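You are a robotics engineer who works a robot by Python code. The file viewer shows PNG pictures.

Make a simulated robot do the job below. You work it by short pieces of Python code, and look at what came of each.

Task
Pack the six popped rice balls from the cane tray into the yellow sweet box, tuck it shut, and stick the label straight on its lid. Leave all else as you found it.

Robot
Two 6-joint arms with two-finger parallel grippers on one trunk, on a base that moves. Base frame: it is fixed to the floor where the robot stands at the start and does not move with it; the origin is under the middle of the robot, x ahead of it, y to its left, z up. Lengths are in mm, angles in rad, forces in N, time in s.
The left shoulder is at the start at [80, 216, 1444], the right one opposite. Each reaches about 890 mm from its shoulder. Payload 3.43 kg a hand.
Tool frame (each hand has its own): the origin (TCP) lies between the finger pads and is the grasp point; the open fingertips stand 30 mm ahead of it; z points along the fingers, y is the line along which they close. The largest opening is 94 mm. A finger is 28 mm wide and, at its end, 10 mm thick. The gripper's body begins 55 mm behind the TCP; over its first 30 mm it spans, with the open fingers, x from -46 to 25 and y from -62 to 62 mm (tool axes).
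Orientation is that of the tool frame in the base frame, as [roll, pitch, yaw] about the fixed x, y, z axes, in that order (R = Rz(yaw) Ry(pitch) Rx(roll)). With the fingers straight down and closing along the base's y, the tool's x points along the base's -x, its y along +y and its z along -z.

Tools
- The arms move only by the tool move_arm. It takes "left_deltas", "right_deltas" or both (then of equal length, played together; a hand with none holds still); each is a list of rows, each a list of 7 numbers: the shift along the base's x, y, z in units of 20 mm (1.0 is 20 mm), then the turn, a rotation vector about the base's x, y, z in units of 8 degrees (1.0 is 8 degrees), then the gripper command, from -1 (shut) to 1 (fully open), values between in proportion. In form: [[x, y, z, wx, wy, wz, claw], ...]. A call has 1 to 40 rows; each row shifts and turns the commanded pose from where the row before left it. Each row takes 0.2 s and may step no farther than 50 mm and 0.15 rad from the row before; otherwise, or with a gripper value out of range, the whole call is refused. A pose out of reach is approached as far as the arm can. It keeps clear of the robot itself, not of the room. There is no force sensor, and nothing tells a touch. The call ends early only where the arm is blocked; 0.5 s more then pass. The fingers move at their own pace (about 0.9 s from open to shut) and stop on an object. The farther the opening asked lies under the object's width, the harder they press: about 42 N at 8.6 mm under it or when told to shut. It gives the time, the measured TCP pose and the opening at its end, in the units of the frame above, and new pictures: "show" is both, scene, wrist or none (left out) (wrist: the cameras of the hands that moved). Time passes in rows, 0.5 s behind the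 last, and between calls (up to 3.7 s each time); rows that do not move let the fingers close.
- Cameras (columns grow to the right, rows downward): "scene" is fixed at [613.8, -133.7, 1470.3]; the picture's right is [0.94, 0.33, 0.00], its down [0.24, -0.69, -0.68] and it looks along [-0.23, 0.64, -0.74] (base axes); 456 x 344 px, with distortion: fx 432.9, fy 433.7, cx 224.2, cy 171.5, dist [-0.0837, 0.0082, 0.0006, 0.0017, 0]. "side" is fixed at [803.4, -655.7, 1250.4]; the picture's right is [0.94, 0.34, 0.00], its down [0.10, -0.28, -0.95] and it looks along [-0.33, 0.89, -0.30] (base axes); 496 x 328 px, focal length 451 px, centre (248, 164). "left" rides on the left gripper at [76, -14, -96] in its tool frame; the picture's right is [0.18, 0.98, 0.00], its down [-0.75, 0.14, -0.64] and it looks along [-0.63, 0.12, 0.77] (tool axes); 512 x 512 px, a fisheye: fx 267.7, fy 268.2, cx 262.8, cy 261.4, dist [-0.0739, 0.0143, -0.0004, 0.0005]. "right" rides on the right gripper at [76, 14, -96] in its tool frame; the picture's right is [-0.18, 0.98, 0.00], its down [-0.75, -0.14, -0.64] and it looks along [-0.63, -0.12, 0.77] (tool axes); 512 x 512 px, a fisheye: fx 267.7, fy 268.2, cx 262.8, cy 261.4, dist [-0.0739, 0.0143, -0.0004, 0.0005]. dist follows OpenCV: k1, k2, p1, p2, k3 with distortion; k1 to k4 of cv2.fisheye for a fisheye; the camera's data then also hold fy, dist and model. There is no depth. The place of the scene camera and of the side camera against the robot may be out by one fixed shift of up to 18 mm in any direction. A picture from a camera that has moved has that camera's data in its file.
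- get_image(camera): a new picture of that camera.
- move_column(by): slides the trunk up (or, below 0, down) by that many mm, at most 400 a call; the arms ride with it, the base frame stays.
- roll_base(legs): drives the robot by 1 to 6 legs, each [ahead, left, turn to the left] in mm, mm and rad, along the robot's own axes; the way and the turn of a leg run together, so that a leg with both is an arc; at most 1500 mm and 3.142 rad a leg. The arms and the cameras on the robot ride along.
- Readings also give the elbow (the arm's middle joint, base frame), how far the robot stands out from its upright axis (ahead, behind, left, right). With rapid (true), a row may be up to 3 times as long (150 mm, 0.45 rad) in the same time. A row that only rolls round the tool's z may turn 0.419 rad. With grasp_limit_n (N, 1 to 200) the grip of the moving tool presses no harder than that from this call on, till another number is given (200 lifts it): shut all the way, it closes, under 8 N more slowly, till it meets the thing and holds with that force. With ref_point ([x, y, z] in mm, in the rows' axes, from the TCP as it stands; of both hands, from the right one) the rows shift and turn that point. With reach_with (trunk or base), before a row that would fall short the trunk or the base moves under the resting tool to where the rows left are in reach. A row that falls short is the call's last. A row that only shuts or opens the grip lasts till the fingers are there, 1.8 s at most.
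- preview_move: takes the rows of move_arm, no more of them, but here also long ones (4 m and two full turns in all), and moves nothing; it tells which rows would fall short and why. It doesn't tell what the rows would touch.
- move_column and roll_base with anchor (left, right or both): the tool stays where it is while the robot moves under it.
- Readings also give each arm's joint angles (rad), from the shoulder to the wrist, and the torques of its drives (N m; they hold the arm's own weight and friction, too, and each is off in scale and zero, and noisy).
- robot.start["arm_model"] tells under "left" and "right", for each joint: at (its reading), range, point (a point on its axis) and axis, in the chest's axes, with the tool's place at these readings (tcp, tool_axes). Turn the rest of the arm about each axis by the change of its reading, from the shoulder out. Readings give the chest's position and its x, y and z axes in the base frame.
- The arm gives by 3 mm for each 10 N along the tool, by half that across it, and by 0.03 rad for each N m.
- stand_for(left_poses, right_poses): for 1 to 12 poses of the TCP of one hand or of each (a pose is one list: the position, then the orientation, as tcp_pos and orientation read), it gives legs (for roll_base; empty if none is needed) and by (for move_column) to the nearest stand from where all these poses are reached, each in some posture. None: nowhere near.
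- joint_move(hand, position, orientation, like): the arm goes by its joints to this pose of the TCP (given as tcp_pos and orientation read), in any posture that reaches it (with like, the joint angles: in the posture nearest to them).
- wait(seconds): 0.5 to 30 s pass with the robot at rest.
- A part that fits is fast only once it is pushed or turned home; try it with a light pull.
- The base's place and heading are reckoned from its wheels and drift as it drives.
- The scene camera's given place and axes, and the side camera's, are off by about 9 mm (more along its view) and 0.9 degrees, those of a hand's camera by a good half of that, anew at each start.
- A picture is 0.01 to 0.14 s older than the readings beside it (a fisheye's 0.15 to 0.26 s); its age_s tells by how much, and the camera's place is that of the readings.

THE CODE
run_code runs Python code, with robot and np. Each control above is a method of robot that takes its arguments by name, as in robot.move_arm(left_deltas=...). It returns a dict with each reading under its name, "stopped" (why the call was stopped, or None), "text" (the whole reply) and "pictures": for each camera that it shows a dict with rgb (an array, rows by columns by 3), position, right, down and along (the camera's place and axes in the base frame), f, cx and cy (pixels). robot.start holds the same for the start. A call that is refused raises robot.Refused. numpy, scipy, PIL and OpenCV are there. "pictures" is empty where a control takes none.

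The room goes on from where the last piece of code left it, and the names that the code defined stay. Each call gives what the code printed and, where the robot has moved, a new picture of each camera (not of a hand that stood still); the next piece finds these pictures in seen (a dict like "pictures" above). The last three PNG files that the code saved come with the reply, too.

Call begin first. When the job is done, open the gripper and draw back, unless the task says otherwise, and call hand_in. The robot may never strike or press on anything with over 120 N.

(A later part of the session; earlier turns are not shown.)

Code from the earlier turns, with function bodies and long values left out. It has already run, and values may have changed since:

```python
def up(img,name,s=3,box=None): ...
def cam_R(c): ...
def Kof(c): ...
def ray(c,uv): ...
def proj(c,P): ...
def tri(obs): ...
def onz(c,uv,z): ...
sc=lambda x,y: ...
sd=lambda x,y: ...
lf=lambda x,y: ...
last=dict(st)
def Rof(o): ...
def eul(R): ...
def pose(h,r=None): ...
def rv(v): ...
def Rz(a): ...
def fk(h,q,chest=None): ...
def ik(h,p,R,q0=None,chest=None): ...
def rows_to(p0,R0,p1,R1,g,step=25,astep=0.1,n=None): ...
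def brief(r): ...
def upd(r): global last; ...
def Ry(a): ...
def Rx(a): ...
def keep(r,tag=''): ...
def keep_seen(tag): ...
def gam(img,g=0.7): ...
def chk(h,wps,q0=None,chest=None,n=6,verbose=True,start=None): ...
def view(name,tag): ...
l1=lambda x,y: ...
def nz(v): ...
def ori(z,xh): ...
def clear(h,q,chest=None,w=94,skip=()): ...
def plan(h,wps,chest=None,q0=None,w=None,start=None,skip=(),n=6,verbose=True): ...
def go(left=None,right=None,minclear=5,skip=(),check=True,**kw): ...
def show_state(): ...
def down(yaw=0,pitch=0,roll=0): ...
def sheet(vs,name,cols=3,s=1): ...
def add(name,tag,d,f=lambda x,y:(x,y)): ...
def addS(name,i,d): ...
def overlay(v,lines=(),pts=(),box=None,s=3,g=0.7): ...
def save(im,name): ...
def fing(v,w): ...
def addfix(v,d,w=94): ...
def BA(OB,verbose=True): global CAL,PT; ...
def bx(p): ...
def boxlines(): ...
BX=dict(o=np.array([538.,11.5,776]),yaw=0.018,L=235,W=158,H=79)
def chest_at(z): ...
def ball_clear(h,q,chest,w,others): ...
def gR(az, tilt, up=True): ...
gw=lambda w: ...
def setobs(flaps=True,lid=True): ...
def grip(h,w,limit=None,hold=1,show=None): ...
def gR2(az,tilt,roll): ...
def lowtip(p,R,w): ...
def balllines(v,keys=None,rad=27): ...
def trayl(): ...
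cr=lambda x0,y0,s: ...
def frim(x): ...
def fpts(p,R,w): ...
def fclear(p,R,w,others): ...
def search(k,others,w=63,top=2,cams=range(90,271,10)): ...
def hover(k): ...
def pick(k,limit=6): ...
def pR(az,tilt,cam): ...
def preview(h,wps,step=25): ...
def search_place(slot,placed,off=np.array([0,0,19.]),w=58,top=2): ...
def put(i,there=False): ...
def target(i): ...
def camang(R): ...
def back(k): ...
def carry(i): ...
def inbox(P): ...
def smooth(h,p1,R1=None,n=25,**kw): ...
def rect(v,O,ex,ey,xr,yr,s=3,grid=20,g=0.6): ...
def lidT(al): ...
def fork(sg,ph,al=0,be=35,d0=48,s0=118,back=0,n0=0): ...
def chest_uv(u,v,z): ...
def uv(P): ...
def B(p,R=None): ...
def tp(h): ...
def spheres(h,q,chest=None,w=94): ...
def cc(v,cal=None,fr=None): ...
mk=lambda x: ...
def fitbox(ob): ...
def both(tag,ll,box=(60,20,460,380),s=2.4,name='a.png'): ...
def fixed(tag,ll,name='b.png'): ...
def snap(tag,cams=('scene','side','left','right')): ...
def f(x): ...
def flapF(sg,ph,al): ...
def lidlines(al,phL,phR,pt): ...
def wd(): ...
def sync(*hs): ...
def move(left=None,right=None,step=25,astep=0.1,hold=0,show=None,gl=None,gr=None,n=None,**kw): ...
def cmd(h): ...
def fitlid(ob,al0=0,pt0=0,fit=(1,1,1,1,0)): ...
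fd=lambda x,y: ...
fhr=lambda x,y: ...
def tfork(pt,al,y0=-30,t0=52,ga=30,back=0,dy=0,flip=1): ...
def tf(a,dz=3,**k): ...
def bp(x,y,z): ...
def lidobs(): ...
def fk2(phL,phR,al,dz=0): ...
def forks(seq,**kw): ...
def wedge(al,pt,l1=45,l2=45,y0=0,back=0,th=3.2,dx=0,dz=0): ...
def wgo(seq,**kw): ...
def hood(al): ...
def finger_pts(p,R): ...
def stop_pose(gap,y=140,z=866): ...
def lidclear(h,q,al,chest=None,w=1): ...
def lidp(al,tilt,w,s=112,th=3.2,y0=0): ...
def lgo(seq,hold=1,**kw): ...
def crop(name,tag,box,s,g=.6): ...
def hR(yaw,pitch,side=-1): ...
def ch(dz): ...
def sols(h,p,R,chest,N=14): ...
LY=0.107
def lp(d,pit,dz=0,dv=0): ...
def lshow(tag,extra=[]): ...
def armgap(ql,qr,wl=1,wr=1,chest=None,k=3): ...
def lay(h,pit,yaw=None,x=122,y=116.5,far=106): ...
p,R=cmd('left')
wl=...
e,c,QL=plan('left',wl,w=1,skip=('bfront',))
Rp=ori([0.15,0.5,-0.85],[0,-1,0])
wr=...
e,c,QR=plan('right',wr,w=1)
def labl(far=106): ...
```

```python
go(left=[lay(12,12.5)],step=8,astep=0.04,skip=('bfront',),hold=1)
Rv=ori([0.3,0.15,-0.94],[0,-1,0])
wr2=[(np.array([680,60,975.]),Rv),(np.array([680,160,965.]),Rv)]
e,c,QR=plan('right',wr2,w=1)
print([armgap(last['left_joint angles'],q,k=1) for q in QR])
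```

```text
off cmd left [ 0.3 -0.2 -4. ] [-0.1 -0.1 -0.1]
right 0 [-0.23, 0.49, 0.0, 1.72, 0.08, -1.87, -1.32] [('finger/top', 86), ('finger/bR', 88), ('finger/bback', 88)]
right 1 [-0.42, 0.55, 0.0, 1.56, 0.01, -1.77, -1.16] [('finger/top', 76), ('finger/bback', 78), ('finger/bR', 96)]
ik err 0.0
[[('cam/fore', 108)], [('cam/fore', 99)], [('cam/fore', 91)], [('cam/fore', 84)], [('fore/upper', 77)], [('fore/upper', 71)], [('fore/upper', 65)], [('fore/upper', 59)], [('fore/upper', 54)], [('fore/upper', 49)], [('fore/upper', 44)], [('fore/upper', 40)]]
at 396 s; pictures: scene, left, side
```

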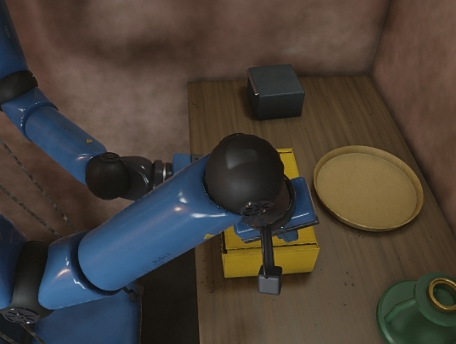

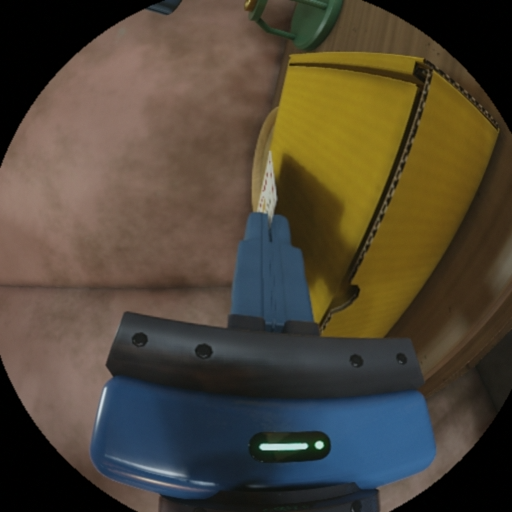

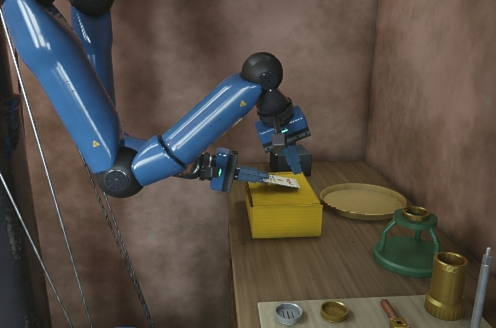

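```python
go(right=wr2,step=25,hold=1)
show_state()
snap('m1')
v=view('right','m1')
save(overlay(v,labl()+lidlines(90,90,90,90)[:1]+boxlines(),box=(80,0,480,340),s=4),'a.png')
ex,ey=Rz(BX['yaw'])[:,0],Rz(BX['yaw'])[:,1]
p,R=tp('left')
a=rect(v,bx((0,0,81)),ey,ex,(250,-20),(175,-20),4,grid=20)
b=rect(v,p,-R[:,0],R[:,2],(60,-60),(130,0),6,grid=10)
save(np.hstack([a,b]),'b.png'); print(R[:,2],np.arctan2(R[1,2],R[0,2]),R[:,0])
```

```text
off cmd right [-1.1  2.7 -1.3] [ 0.   0.  -0.1]
left [556.6 129.7 889.1] z [0.98, 0.02, -0.22] x [0.02, -1.0, 0.0] w 0.1 q [-0.83, -0.14, 0.0, 1.78, -1.23, -0.88, 2.86]
right [678.9 162.7 963.7] z [0.3, 0.15, -0.94] x [0.04, -0.99, -0.14] w 0.1 q [-0.42, 0.56, 0.0, 1.56, 0.01, -1.77, -1.16]
chest [  69.8  132.1 1313.5] t 398.3
[ 1.   0.  -0.2] 0.017450083105974533 [ 0. -1.  0.]
at 398 s; pictures: scene, right, side, a.png, b.png
```

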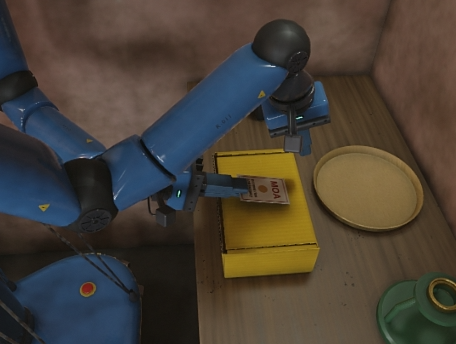

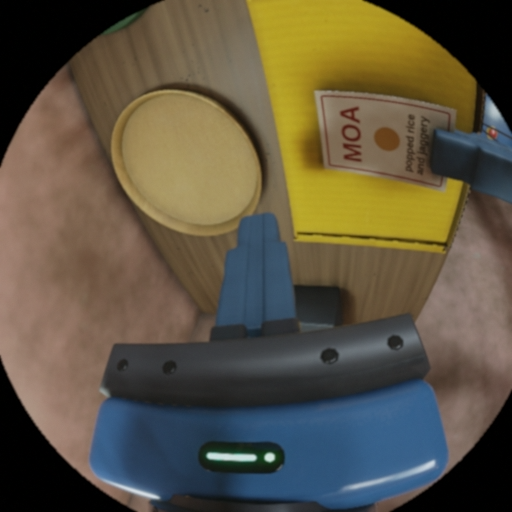

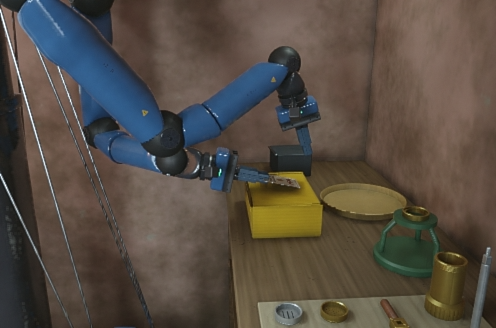

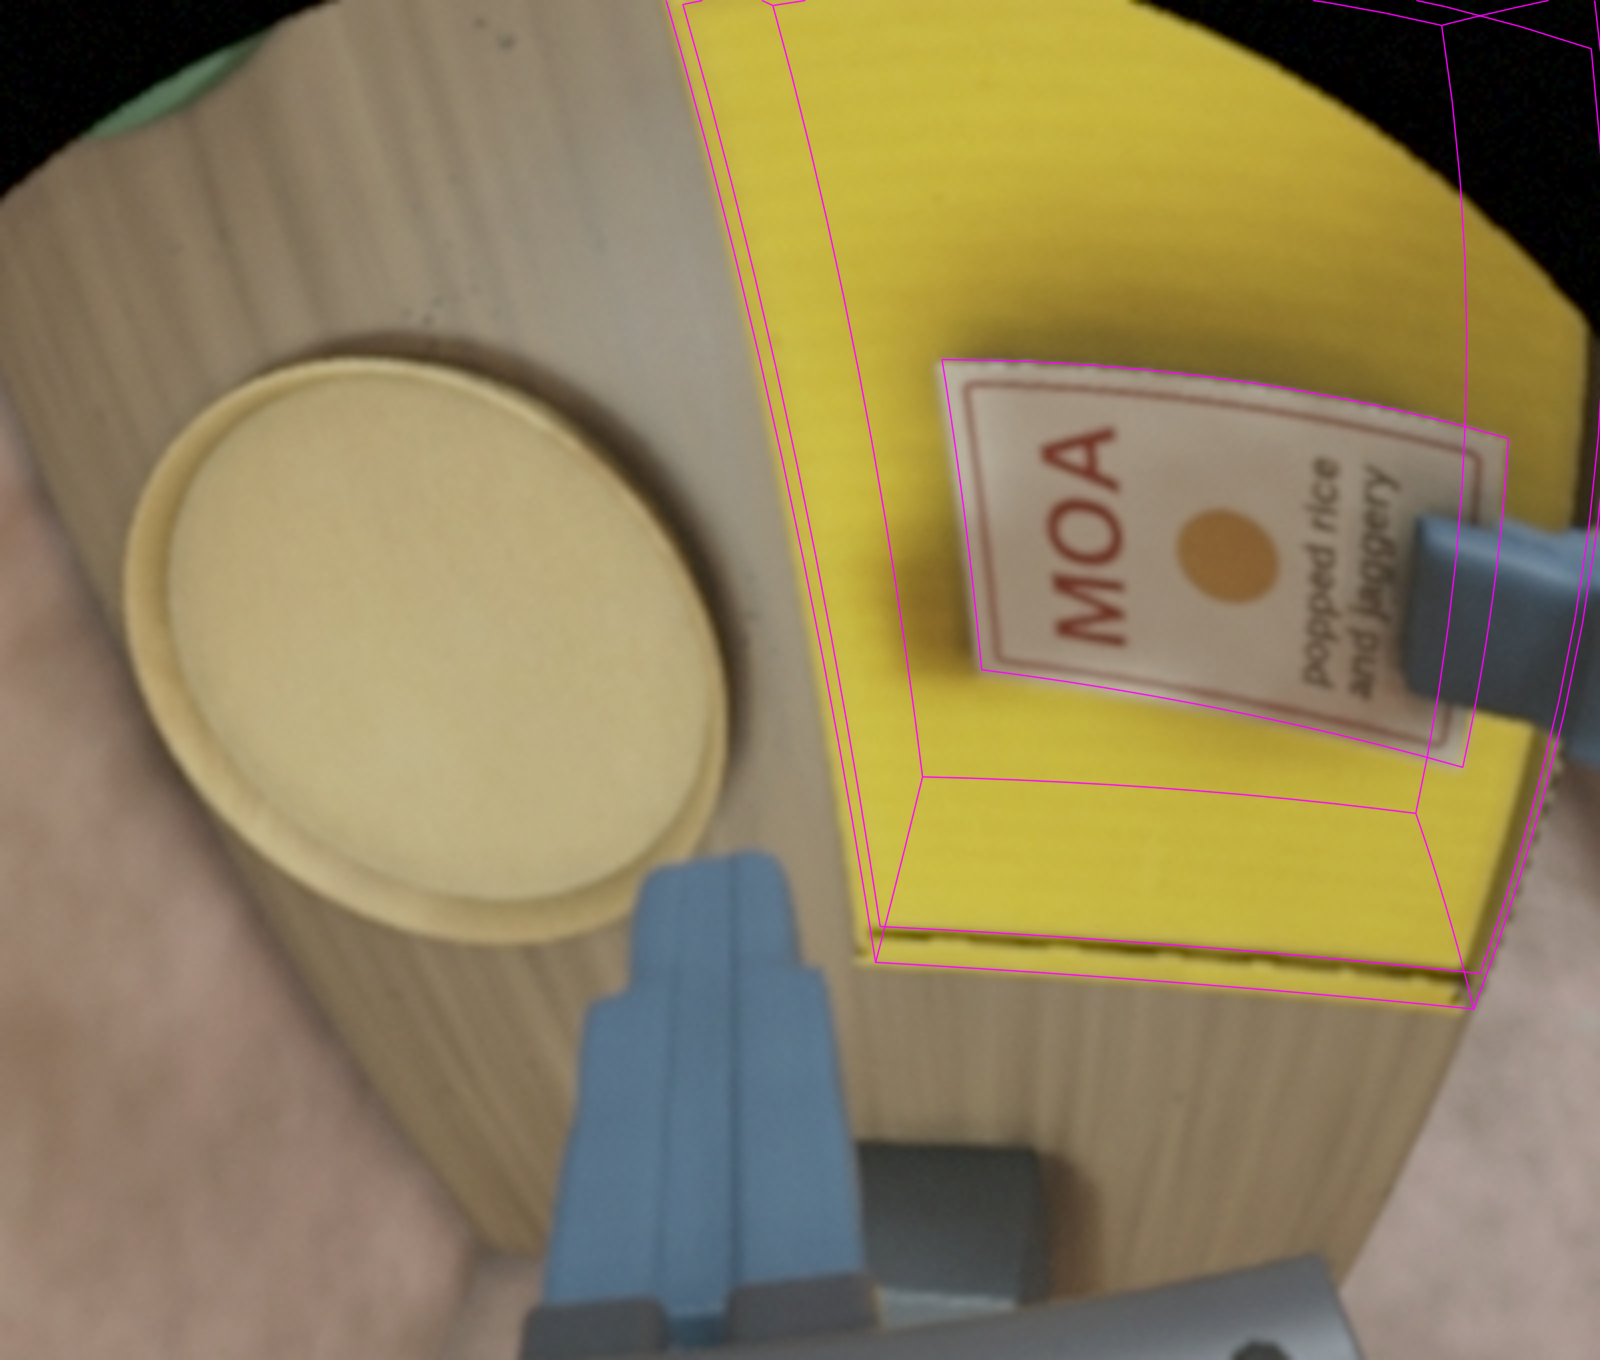

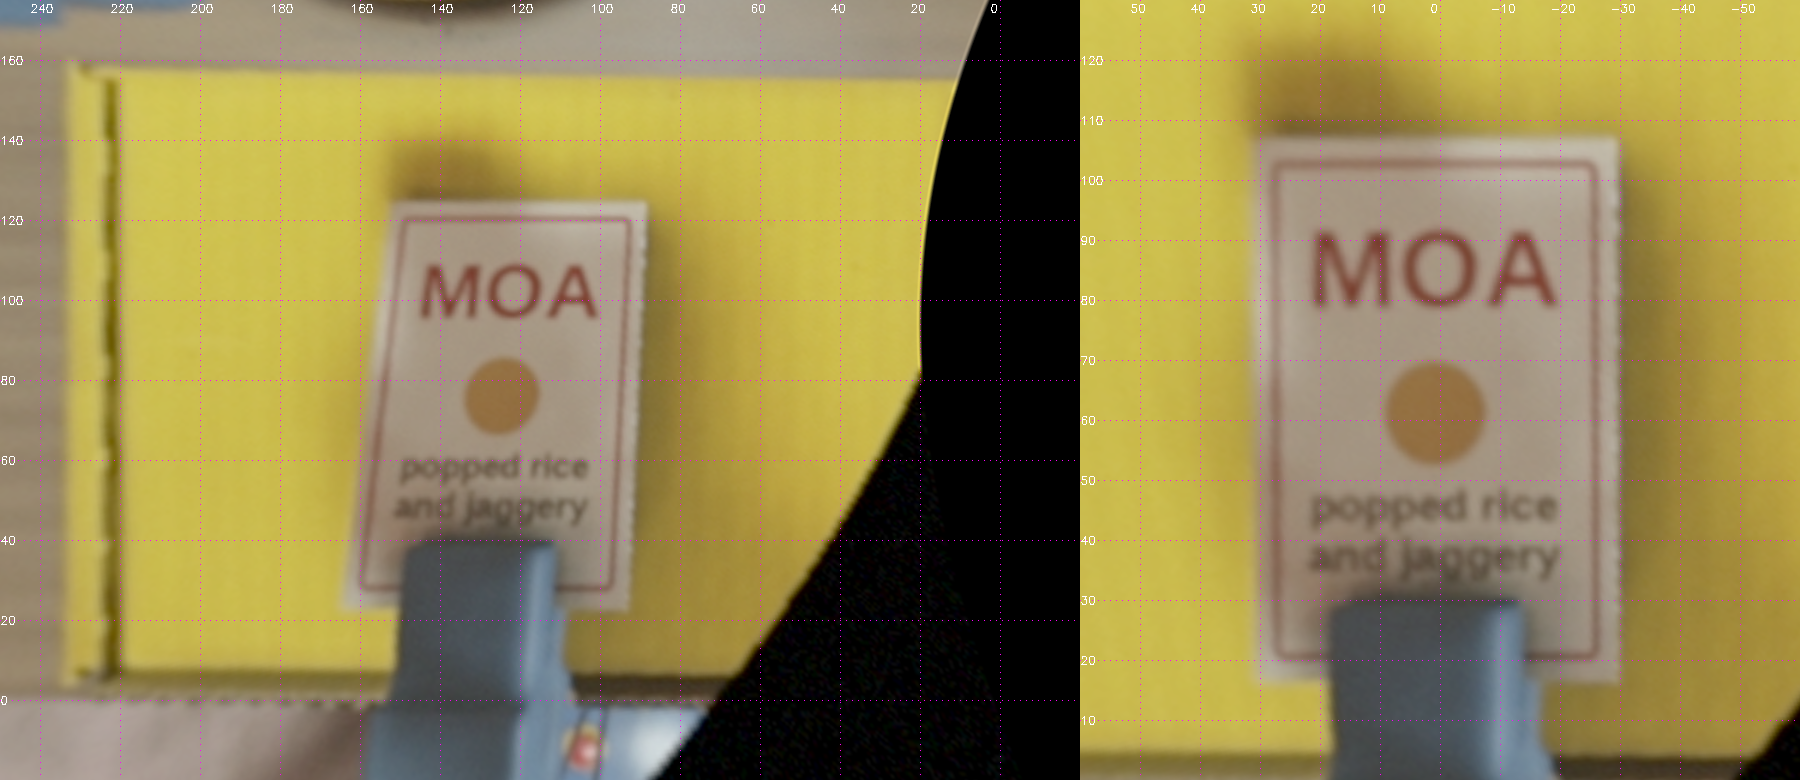

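```python
c0=bx((81.7,117,0)); BX['yaw']=0.011; BX['o']=c0-Rz(0.011)@np.array([77.5,116.5,0]); print(BX['o'])
# lid now spans x 2.8..152.3 in box axes
Rp=ori([0.22,0.35,-0.91],[0,-1,0])
def tipmin(R,w=0.1):
    c=[R@np.array([x,y,30]) for x in(-14,14) for y in(-10,10)]; return min(c,key=lambda q:q[2]),c
print(tipmin(Rp))
def pin(x,y,z,R):
    return (bx((x,y,z))-tipmin(R)[0],R)
Rp=ori([0.25,0.3,-0.92],[0,-1,0]); print(Rp, tipmin(Rp))
wr3=[pin(116,110,120,Rp),pin(116,110,100,Rp),pin(116,110,82,Rp)]
e,c,QR=plan('right',wr3,w=1)
e,c,QL=plan('left',[lay(4,12,yaw=0.008,x=122.5,y=116,far=106.5)],w=1)
print([armgap(QL[-1],q,k=1) for q in QR])
```

```text
[543.1  14.3 776. ]
(array([ -2. ,  -2.6, -34.4]), [array([ 15.2,  23.6, -20.2]), array([ -4.3,  23.6, -24.9]), array([ 17.5,  -2.6, -29.7]), array([ -2. ,  -2.6, -34.4])])
[[ 0.1 -1.   0.3]
 [-1.   0.   0.3]
 [-0.3 -0.3 -0.9]] (array([ -1. ,  -4.3, -34.3]), [array([ 16.1,  22.4, -20.9]), array([ -3.2,  22.4, -26.2]), array([ 18.3,  -4.3, -29. ]), array([ -1. ,  -4.3, -34.3])])
right 0 [-0.31, 0.43, 0.0, 1.64, 0.21, -1.72, -1.22] [('finger/top', 40), ('finger/bback', 49), ('finger/bL', 97)]
right 1 [-0.31, 0.41, 0.0, 1.61, 0.21, -1.67, -1.23] [('finger/top', 20), ('finger/bback', 30), ('body/top', 85)]
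right 2 [-0.31, 0.39, 0.0, 1.57, 0.21, -1.62, -1.25] [('finger/top', 2), ('finger/bback', 17), ('body/top', 67)]
ik err 0.0
left 0 [-0.81, -0.14, 0.0, 1.76, -1.25, -0.84, 2.89] [('finger/top', 10), ('finger/bfront', 13), ('body/bfront', 39)]
ik err 0.0
[[('fore/upper', 48)], [('fore/upper', 51)], [('fore/upper', 54)], [('fore/upper', 58)], [('fore/upper', 61)], [('cam/fore', 60)], [('cam/fore', 59)], [('cam/fore', 58)], [('cam/fore', 57)], [('cam/fore', 55)], [('cam/fore', 54)], [('cam/fore', 53)], [('cam/fore', 52)], [('cam/fore', 51)], [('finger/body', 49)], [('finger/body', 47)], [('finger/body', 44)], [('finger/body', 41)]]
at 398 s; pictures: none, as the robot has not moved
```

```python
def pinE(x,y,z,t):
    Rb=Rz(BX['yaw']); t=np.radians(t); zz=np.array([np.sin(t),0,-np.cos(t)]); d=np.array([np.cos(t),0,np.sin(t)])
    return (bx(np.array([x,y,z])+d*10-zz*30),ori(Rb@zz,Rb@np.array([0,-1.,0])))
for t in (5,12,20):
    wr3=[pinE(114,116.5,125,t),pinE(114,116.5,100,t),pinE(114,116.5,82,t)]
    e,c,QR=plan('right',wr3,w=1)
    print([armgap(QL[-1],q,k=2) for q in QR[5::6]])
```

```text
right 0 [-0.4, 0.6, 0.0, 1.41, -0.04, -1.93, -1.19] [('finger/top', 43), ('finger/bback', 49), ('finger/bL', 98)]
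right 1 [-0.4, 0.58, 0.0, 1.36, -0.04, -1.86, -1.18] [('finger/top', 18), ('finger/bback', 27), ('finger/bR', 93)]
right 2 [-0.4, 0.57, 0.0, 1.33, -0.04, -1.81, -1.18] [('finger/top', 0), ('finger/bback', 15), ('body/top', 81)]
ik err 0.0
[[('fore/upper', 53), ('fore/fore', 61)], [('fore/upper', 51), ('body/fore', 59)], [('fore/upper', 50), ('body/fore', 52)]]
right 0 [-0.42, 0.53, 0.0, 1.53, -0.09, -1.86, -1.18] [('finger/top', 44), ('finger/bback', 51), ('finger/bL', 98)]
right 1 [-0.42, 0.5, 0.0, 1.48, -0.09, -1.79, -1.18] [('finger/top', 19), ('finger/bback', 29), ('body/top', 93)]
right 2 [-0.42, 0.49, 0.0, 1.45, -0.09, -1.74, -1.17] [('finger/top', 1), ('finger/bback', 16), ('body/top', 75)]
ik err 0.0
[[('fore/upper', 46), ('fore/fore', 52)], [('fore/upper', 46), ('fore/fore', 48)], [('finger/body', 43), ('body/fore', 45)]]
right 0 [-0.45, 0.44, 0.0, 1.64, -0.15, -1.76, -1.18] [('finger/top', 44), ('finger/bback', 54), ('finger/bL', 98)]
right 1 [-0.45, 0.42, 0.0, 1.6, -0.15, -1.7, -1.17] [('finger/top', 19), ('finger/bback', 31), ('body/top', 83)]
right 2 [-0.45, 0.4, 0.0, 1.56, -0.15, -1.65, -1.16] [('finger/top', 1), ('finger/bback', 19), ('body/top', 65)]
ik err 0.0
[[('fore/fore', 44), ('fore/upper', 46)], [('fore/fore', 39), ('body/fore', 43)], [('finger/body', 33), ('body/fore', 35)]]
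at 398 s; pictures: none, as the robot has not moved
```

```python
go(left=[lay(6,12,yaw=0.009,x=122.5,y=116.5,far=106.5)],step=3,astep=0.03,skip=('bfront',),hold=1,minclear=0)
go(right=[pinE(114,116.5,125,14),pinE(114,116.5,99,14)],step=15,hold=1)
show_state()
snap('m2')
def mshow(tag,ll=None):
    ll=labl(106.5) if ll is None else ll
    a=overlay(view('left',tag),ll,box=(200,90,380,280),s=5,g=.6); b=overlay(view('right',tag),ll,box=(190,90,400,280),s=5)
    save(np.hstack([a,b]),'a.png')
    save(np.hstack([crop('side',tag,(220,140,330,215),8),crop('scene',tag,(200,150,320,225),8)]),'b.png')
mshow('m2'); print([inbox(q) for q in labl(106.5)[0][:4]])
```

```text
left [560.2 130.5 884.4] z [0.98, 0.01, -0.21] x [0.01, -1.0, 0.0] w 0.1 q [-0.81, -0.14, 0.0, 1.75, -1.25, -0.84, 2.89]
right [657.9 132.  905.2] z [0.24, 0.01, -0.97] x [0.01, -1.0, -0.0] w 0.1 q [-0.43, 0.48, 0.0, 1.51, -0.1, -1.77, -1.18]
chest [  69.9  132.1 1313.5] t 400.7
[array([ 34.6, 146. , 104.9]), array([ 34.5,  86. , 105. ]), array([122.5,  85.9,  86.2]), array([122.6, 145.9,  86.1])]
at 401 s; pictures: scene, right, left, side, a.png, b.png
```

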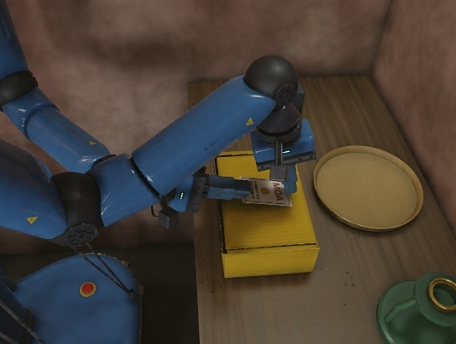

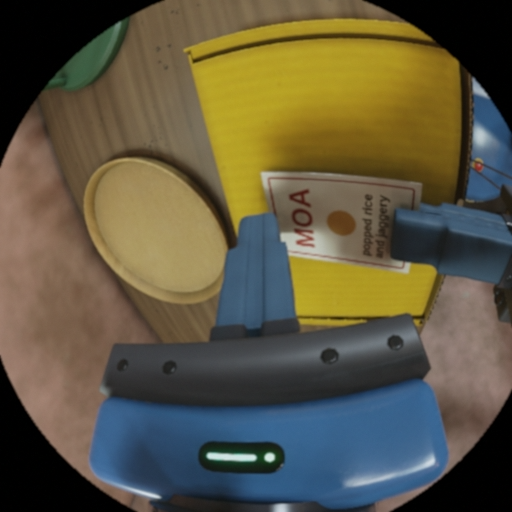

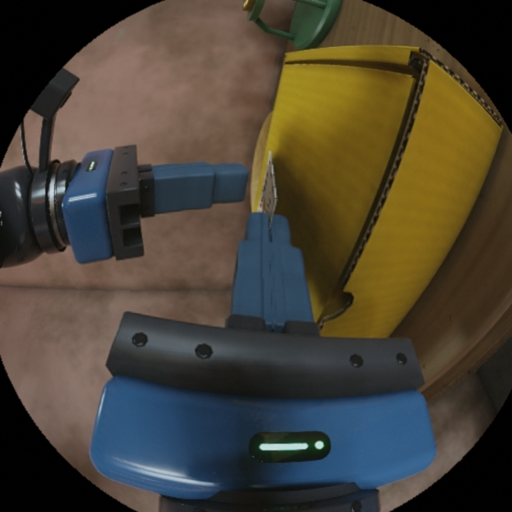

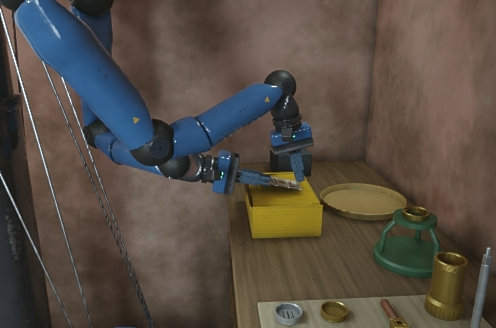

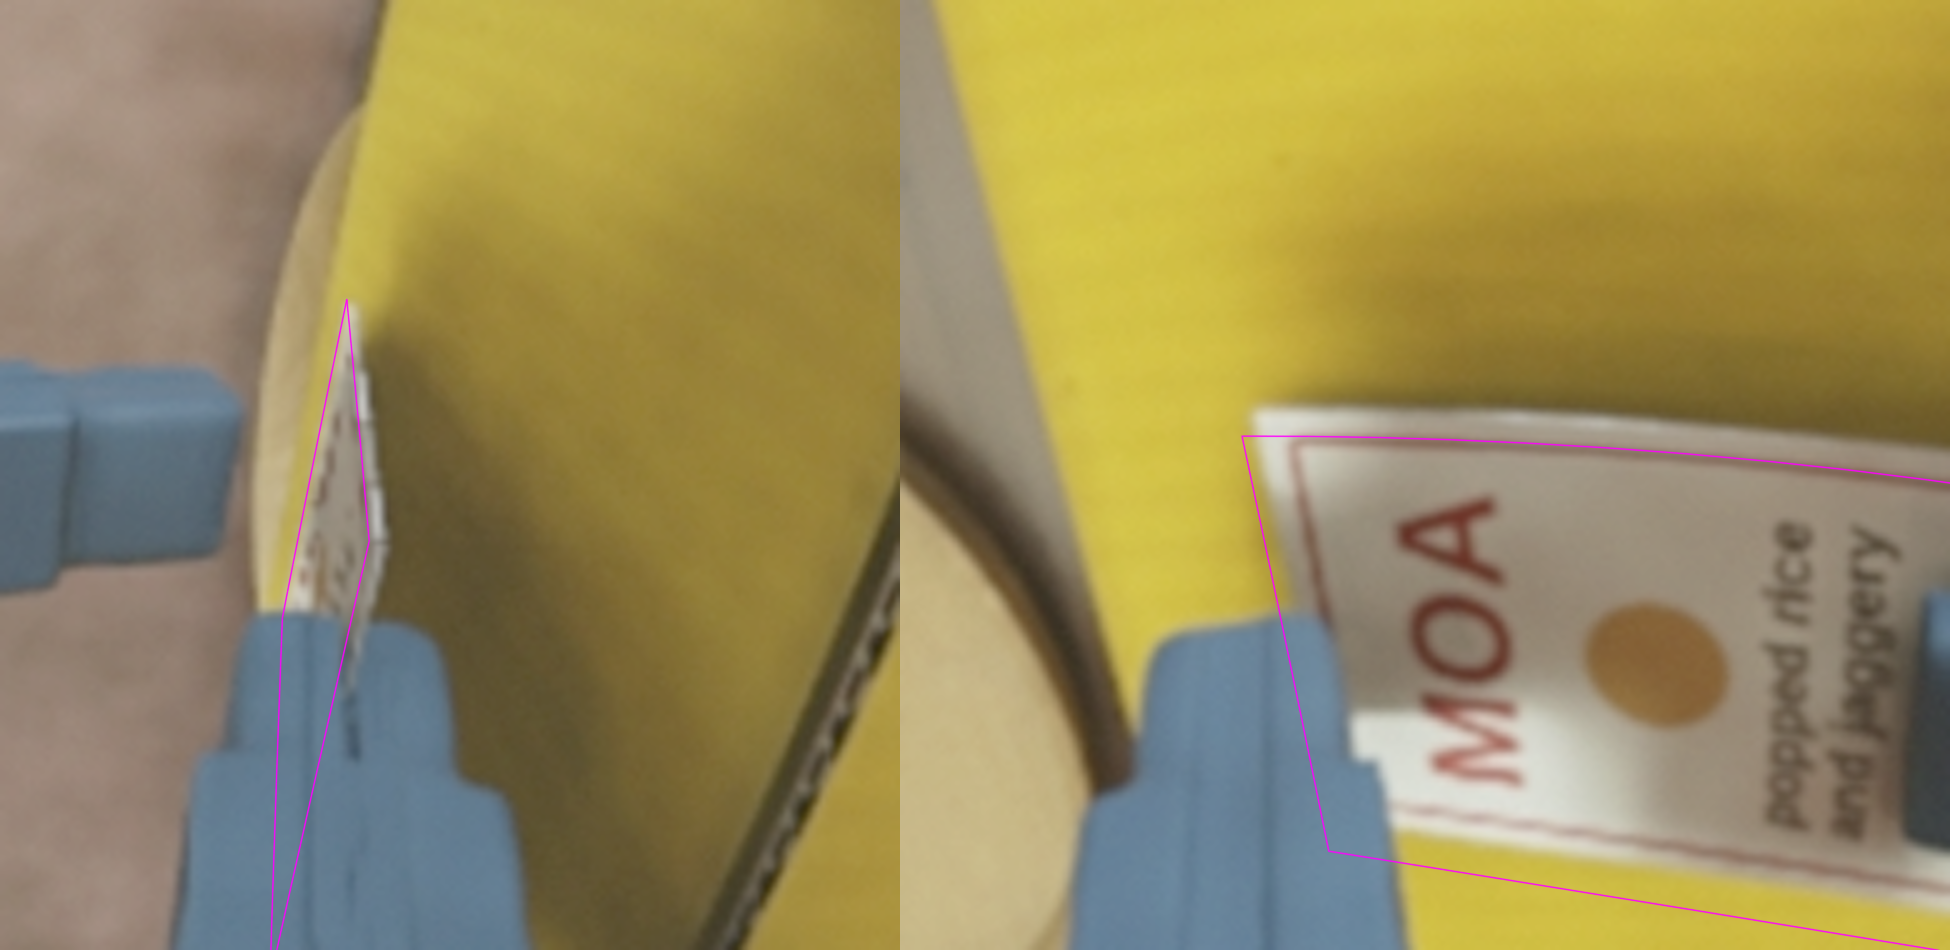

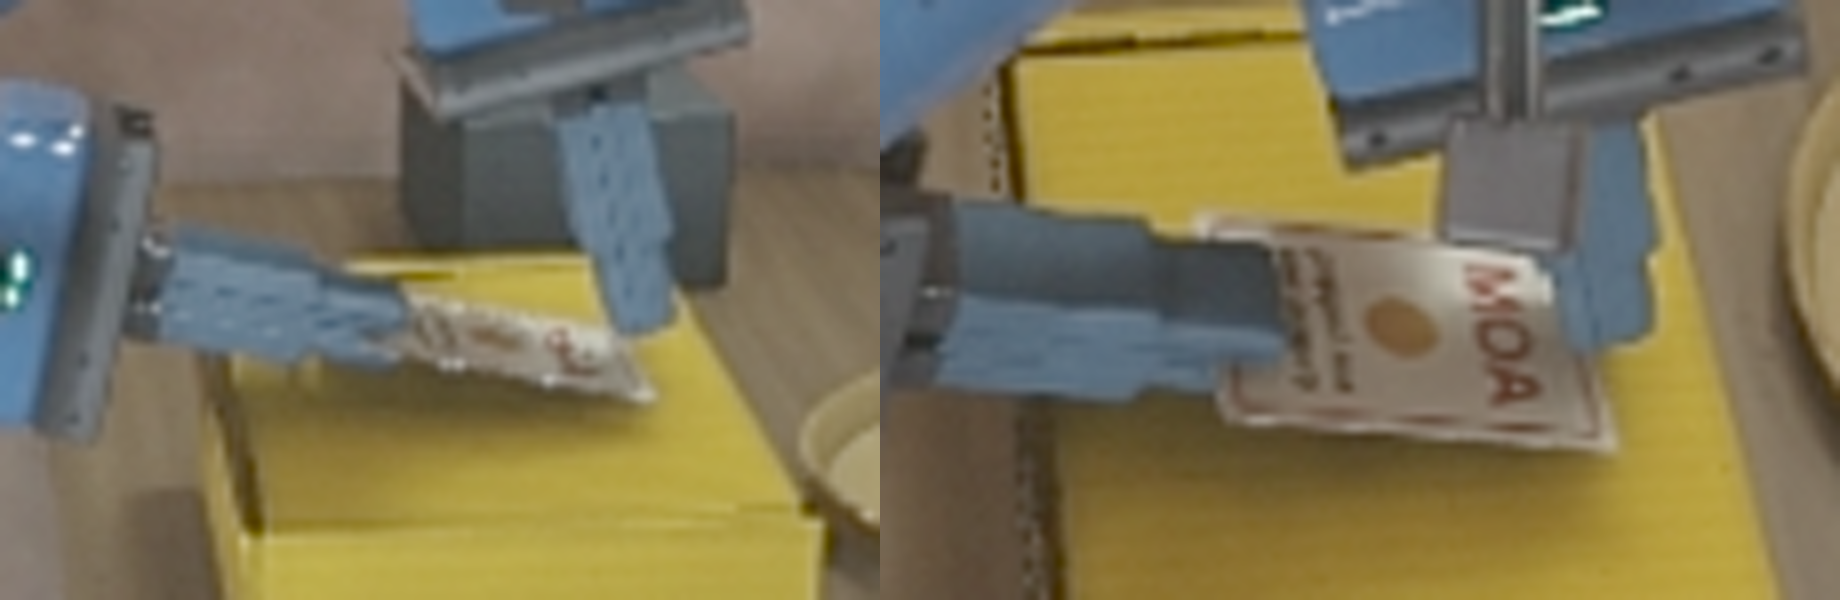

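```python
p,R=cmd('left')
go(left=[(p+[0,0,-4],R)],right=[pinE(109,115.5,92,14)],step=2,check=False,hold=1)
show_state()
snap('m3')
mshow('m3'); print([inbox(q) for q in labl(106.5)[0][:4]])
p,R=tp('right'); print(inbox(p+R[:,2]*30+R[:,1]*10))
```

```text
off cmd left [-0.1 -1.8 -2.8] [-0.1 -0.1  0.1]
left [560.1 129.4 879.3] z [0.98, 0.01, -0.21] x [0.01, -1.0, 0.0] w 0.1 q [-0.81, -0.14, 0.0, 1.74, -1.26, -0.84, 2.91]
right [654.  132.2 898.1] z [0.24, 0.01, -0.97] x [0.01, -1.0, -0.0] w 0.1 q [-0.43, 0.46, 0.0, 1.52, -0.1, -1.76, -1.17]
chest [  69.6  132.2 1313.5] t 402.0
[array([ 34.4, 144.9,  99.9]), array([34.3, 84.9, 99.9]), array([122.4,  84.8,  81.3]), array([122.4, 144.8,  81.3])]
[109.6 116.8  90.6]
at 402 s; pictures: scene, right, left, side, a.png, b.png
```

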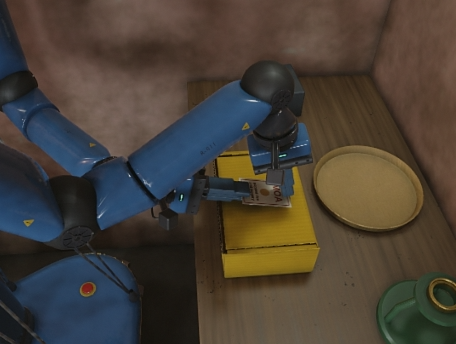

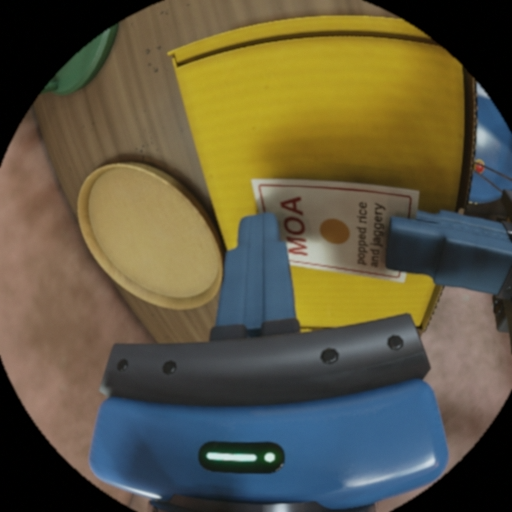

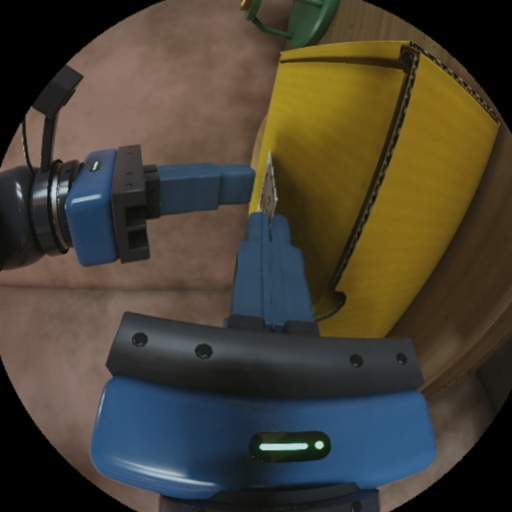

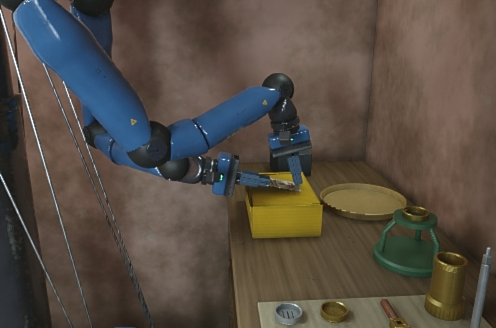

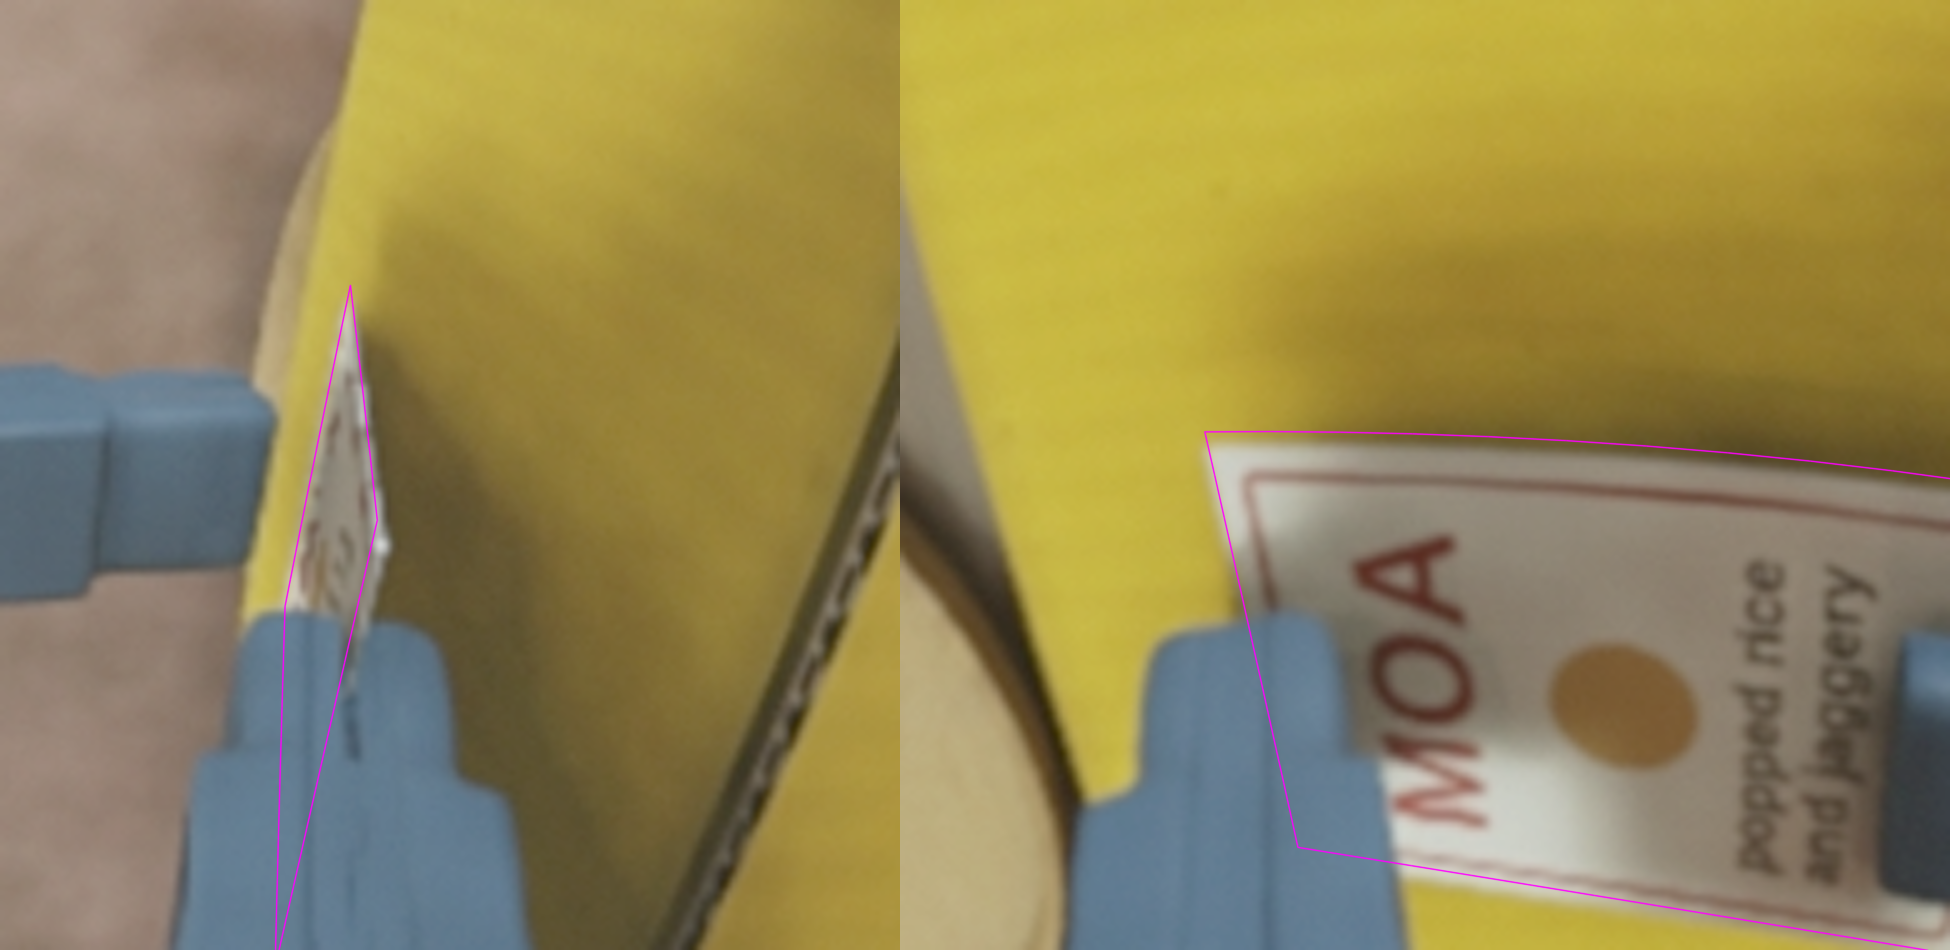

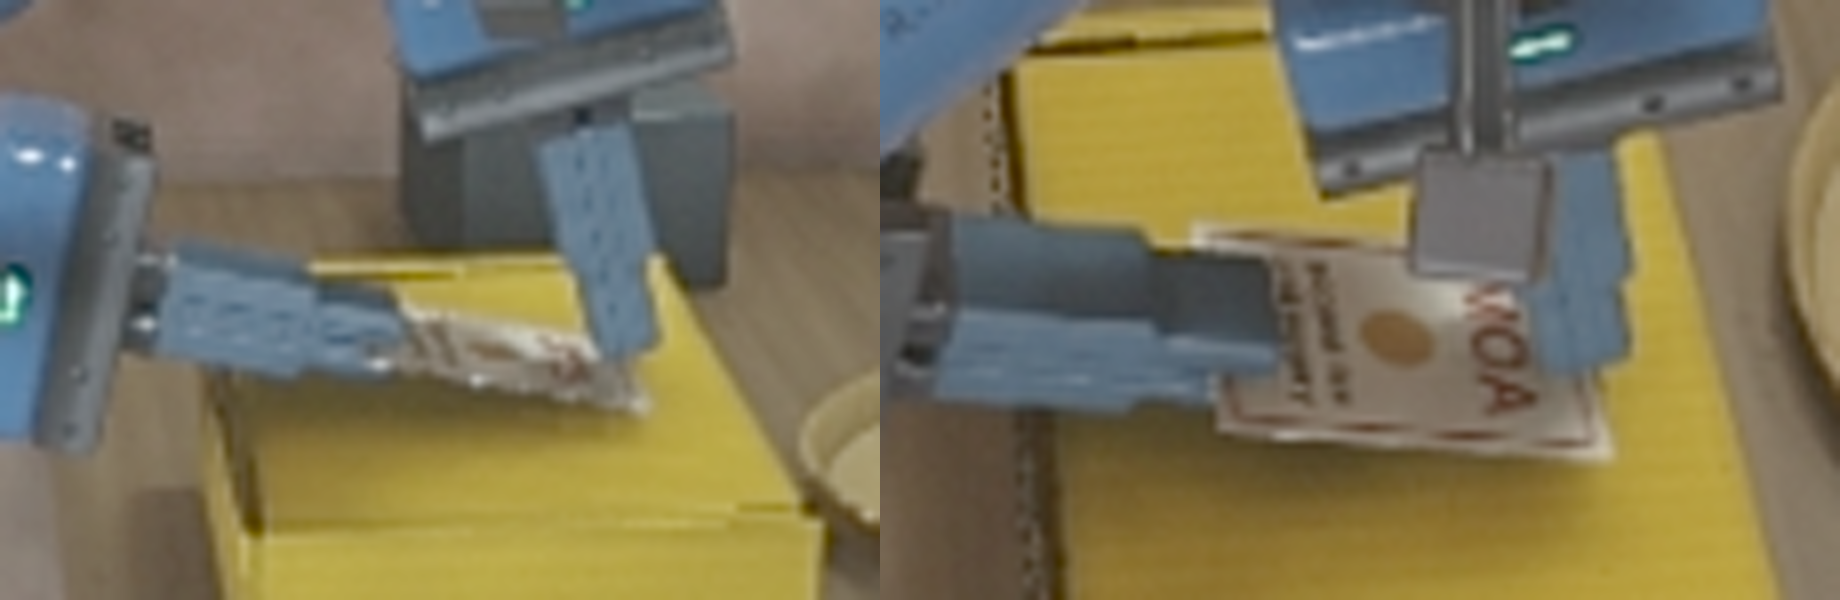

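```python
t0=np.array(last['right_joint torques']),np.array(last['left_joint torques'])
go(right=[pinE(110,115.5,84,14)],step=2,check=False,hold=2)
show_state()
snap('m4')
mshow('m4',[]); print([inbox(q) for q in labl(106.5)[0][:4]])
p,R=tp('right'); print(inbox(p+R[:,2]*30+R[:,1]*10)); print(np.array(last['right_joint torques'])-t0[0],np.array(last['left_joint torques'])-t0[1])
```

```text
left [560.1 129.5 879.2] z [0.98, 0.01, -0.21] x [0.01, -1.0, 0.0] w 0.1 q [-0.81, -0.14, 0.0, 1.74, -1.26, -0.84, 2.91]
right [654.4 131.4 891.4] z [0.24, 0.01, -0.97] x [0.01, -1.0, -0.0] w 0.1 q [-0.43, 0.46, 0.0, 1.5, -0.1, -1.74, -1.17]
chest [  69.3  132.2 1313.6] t 403.5
[array([ 34.4, 145. ,  99.8]), array([34.4, 85. , 99.8]), array([122.4,  84.9,  81.2]), array([122.5, 144.9,  81.2])]
[110.  116.   83.9]
[ 0.3 -0.2  0.1 -0.4 -0.1  0.1 -0. ] [-0.1 -0.2 -0.1  0.8  0.  -0.1 -0. ]
at 404 s; pictures: scene, right, side, a.png, b.png
```

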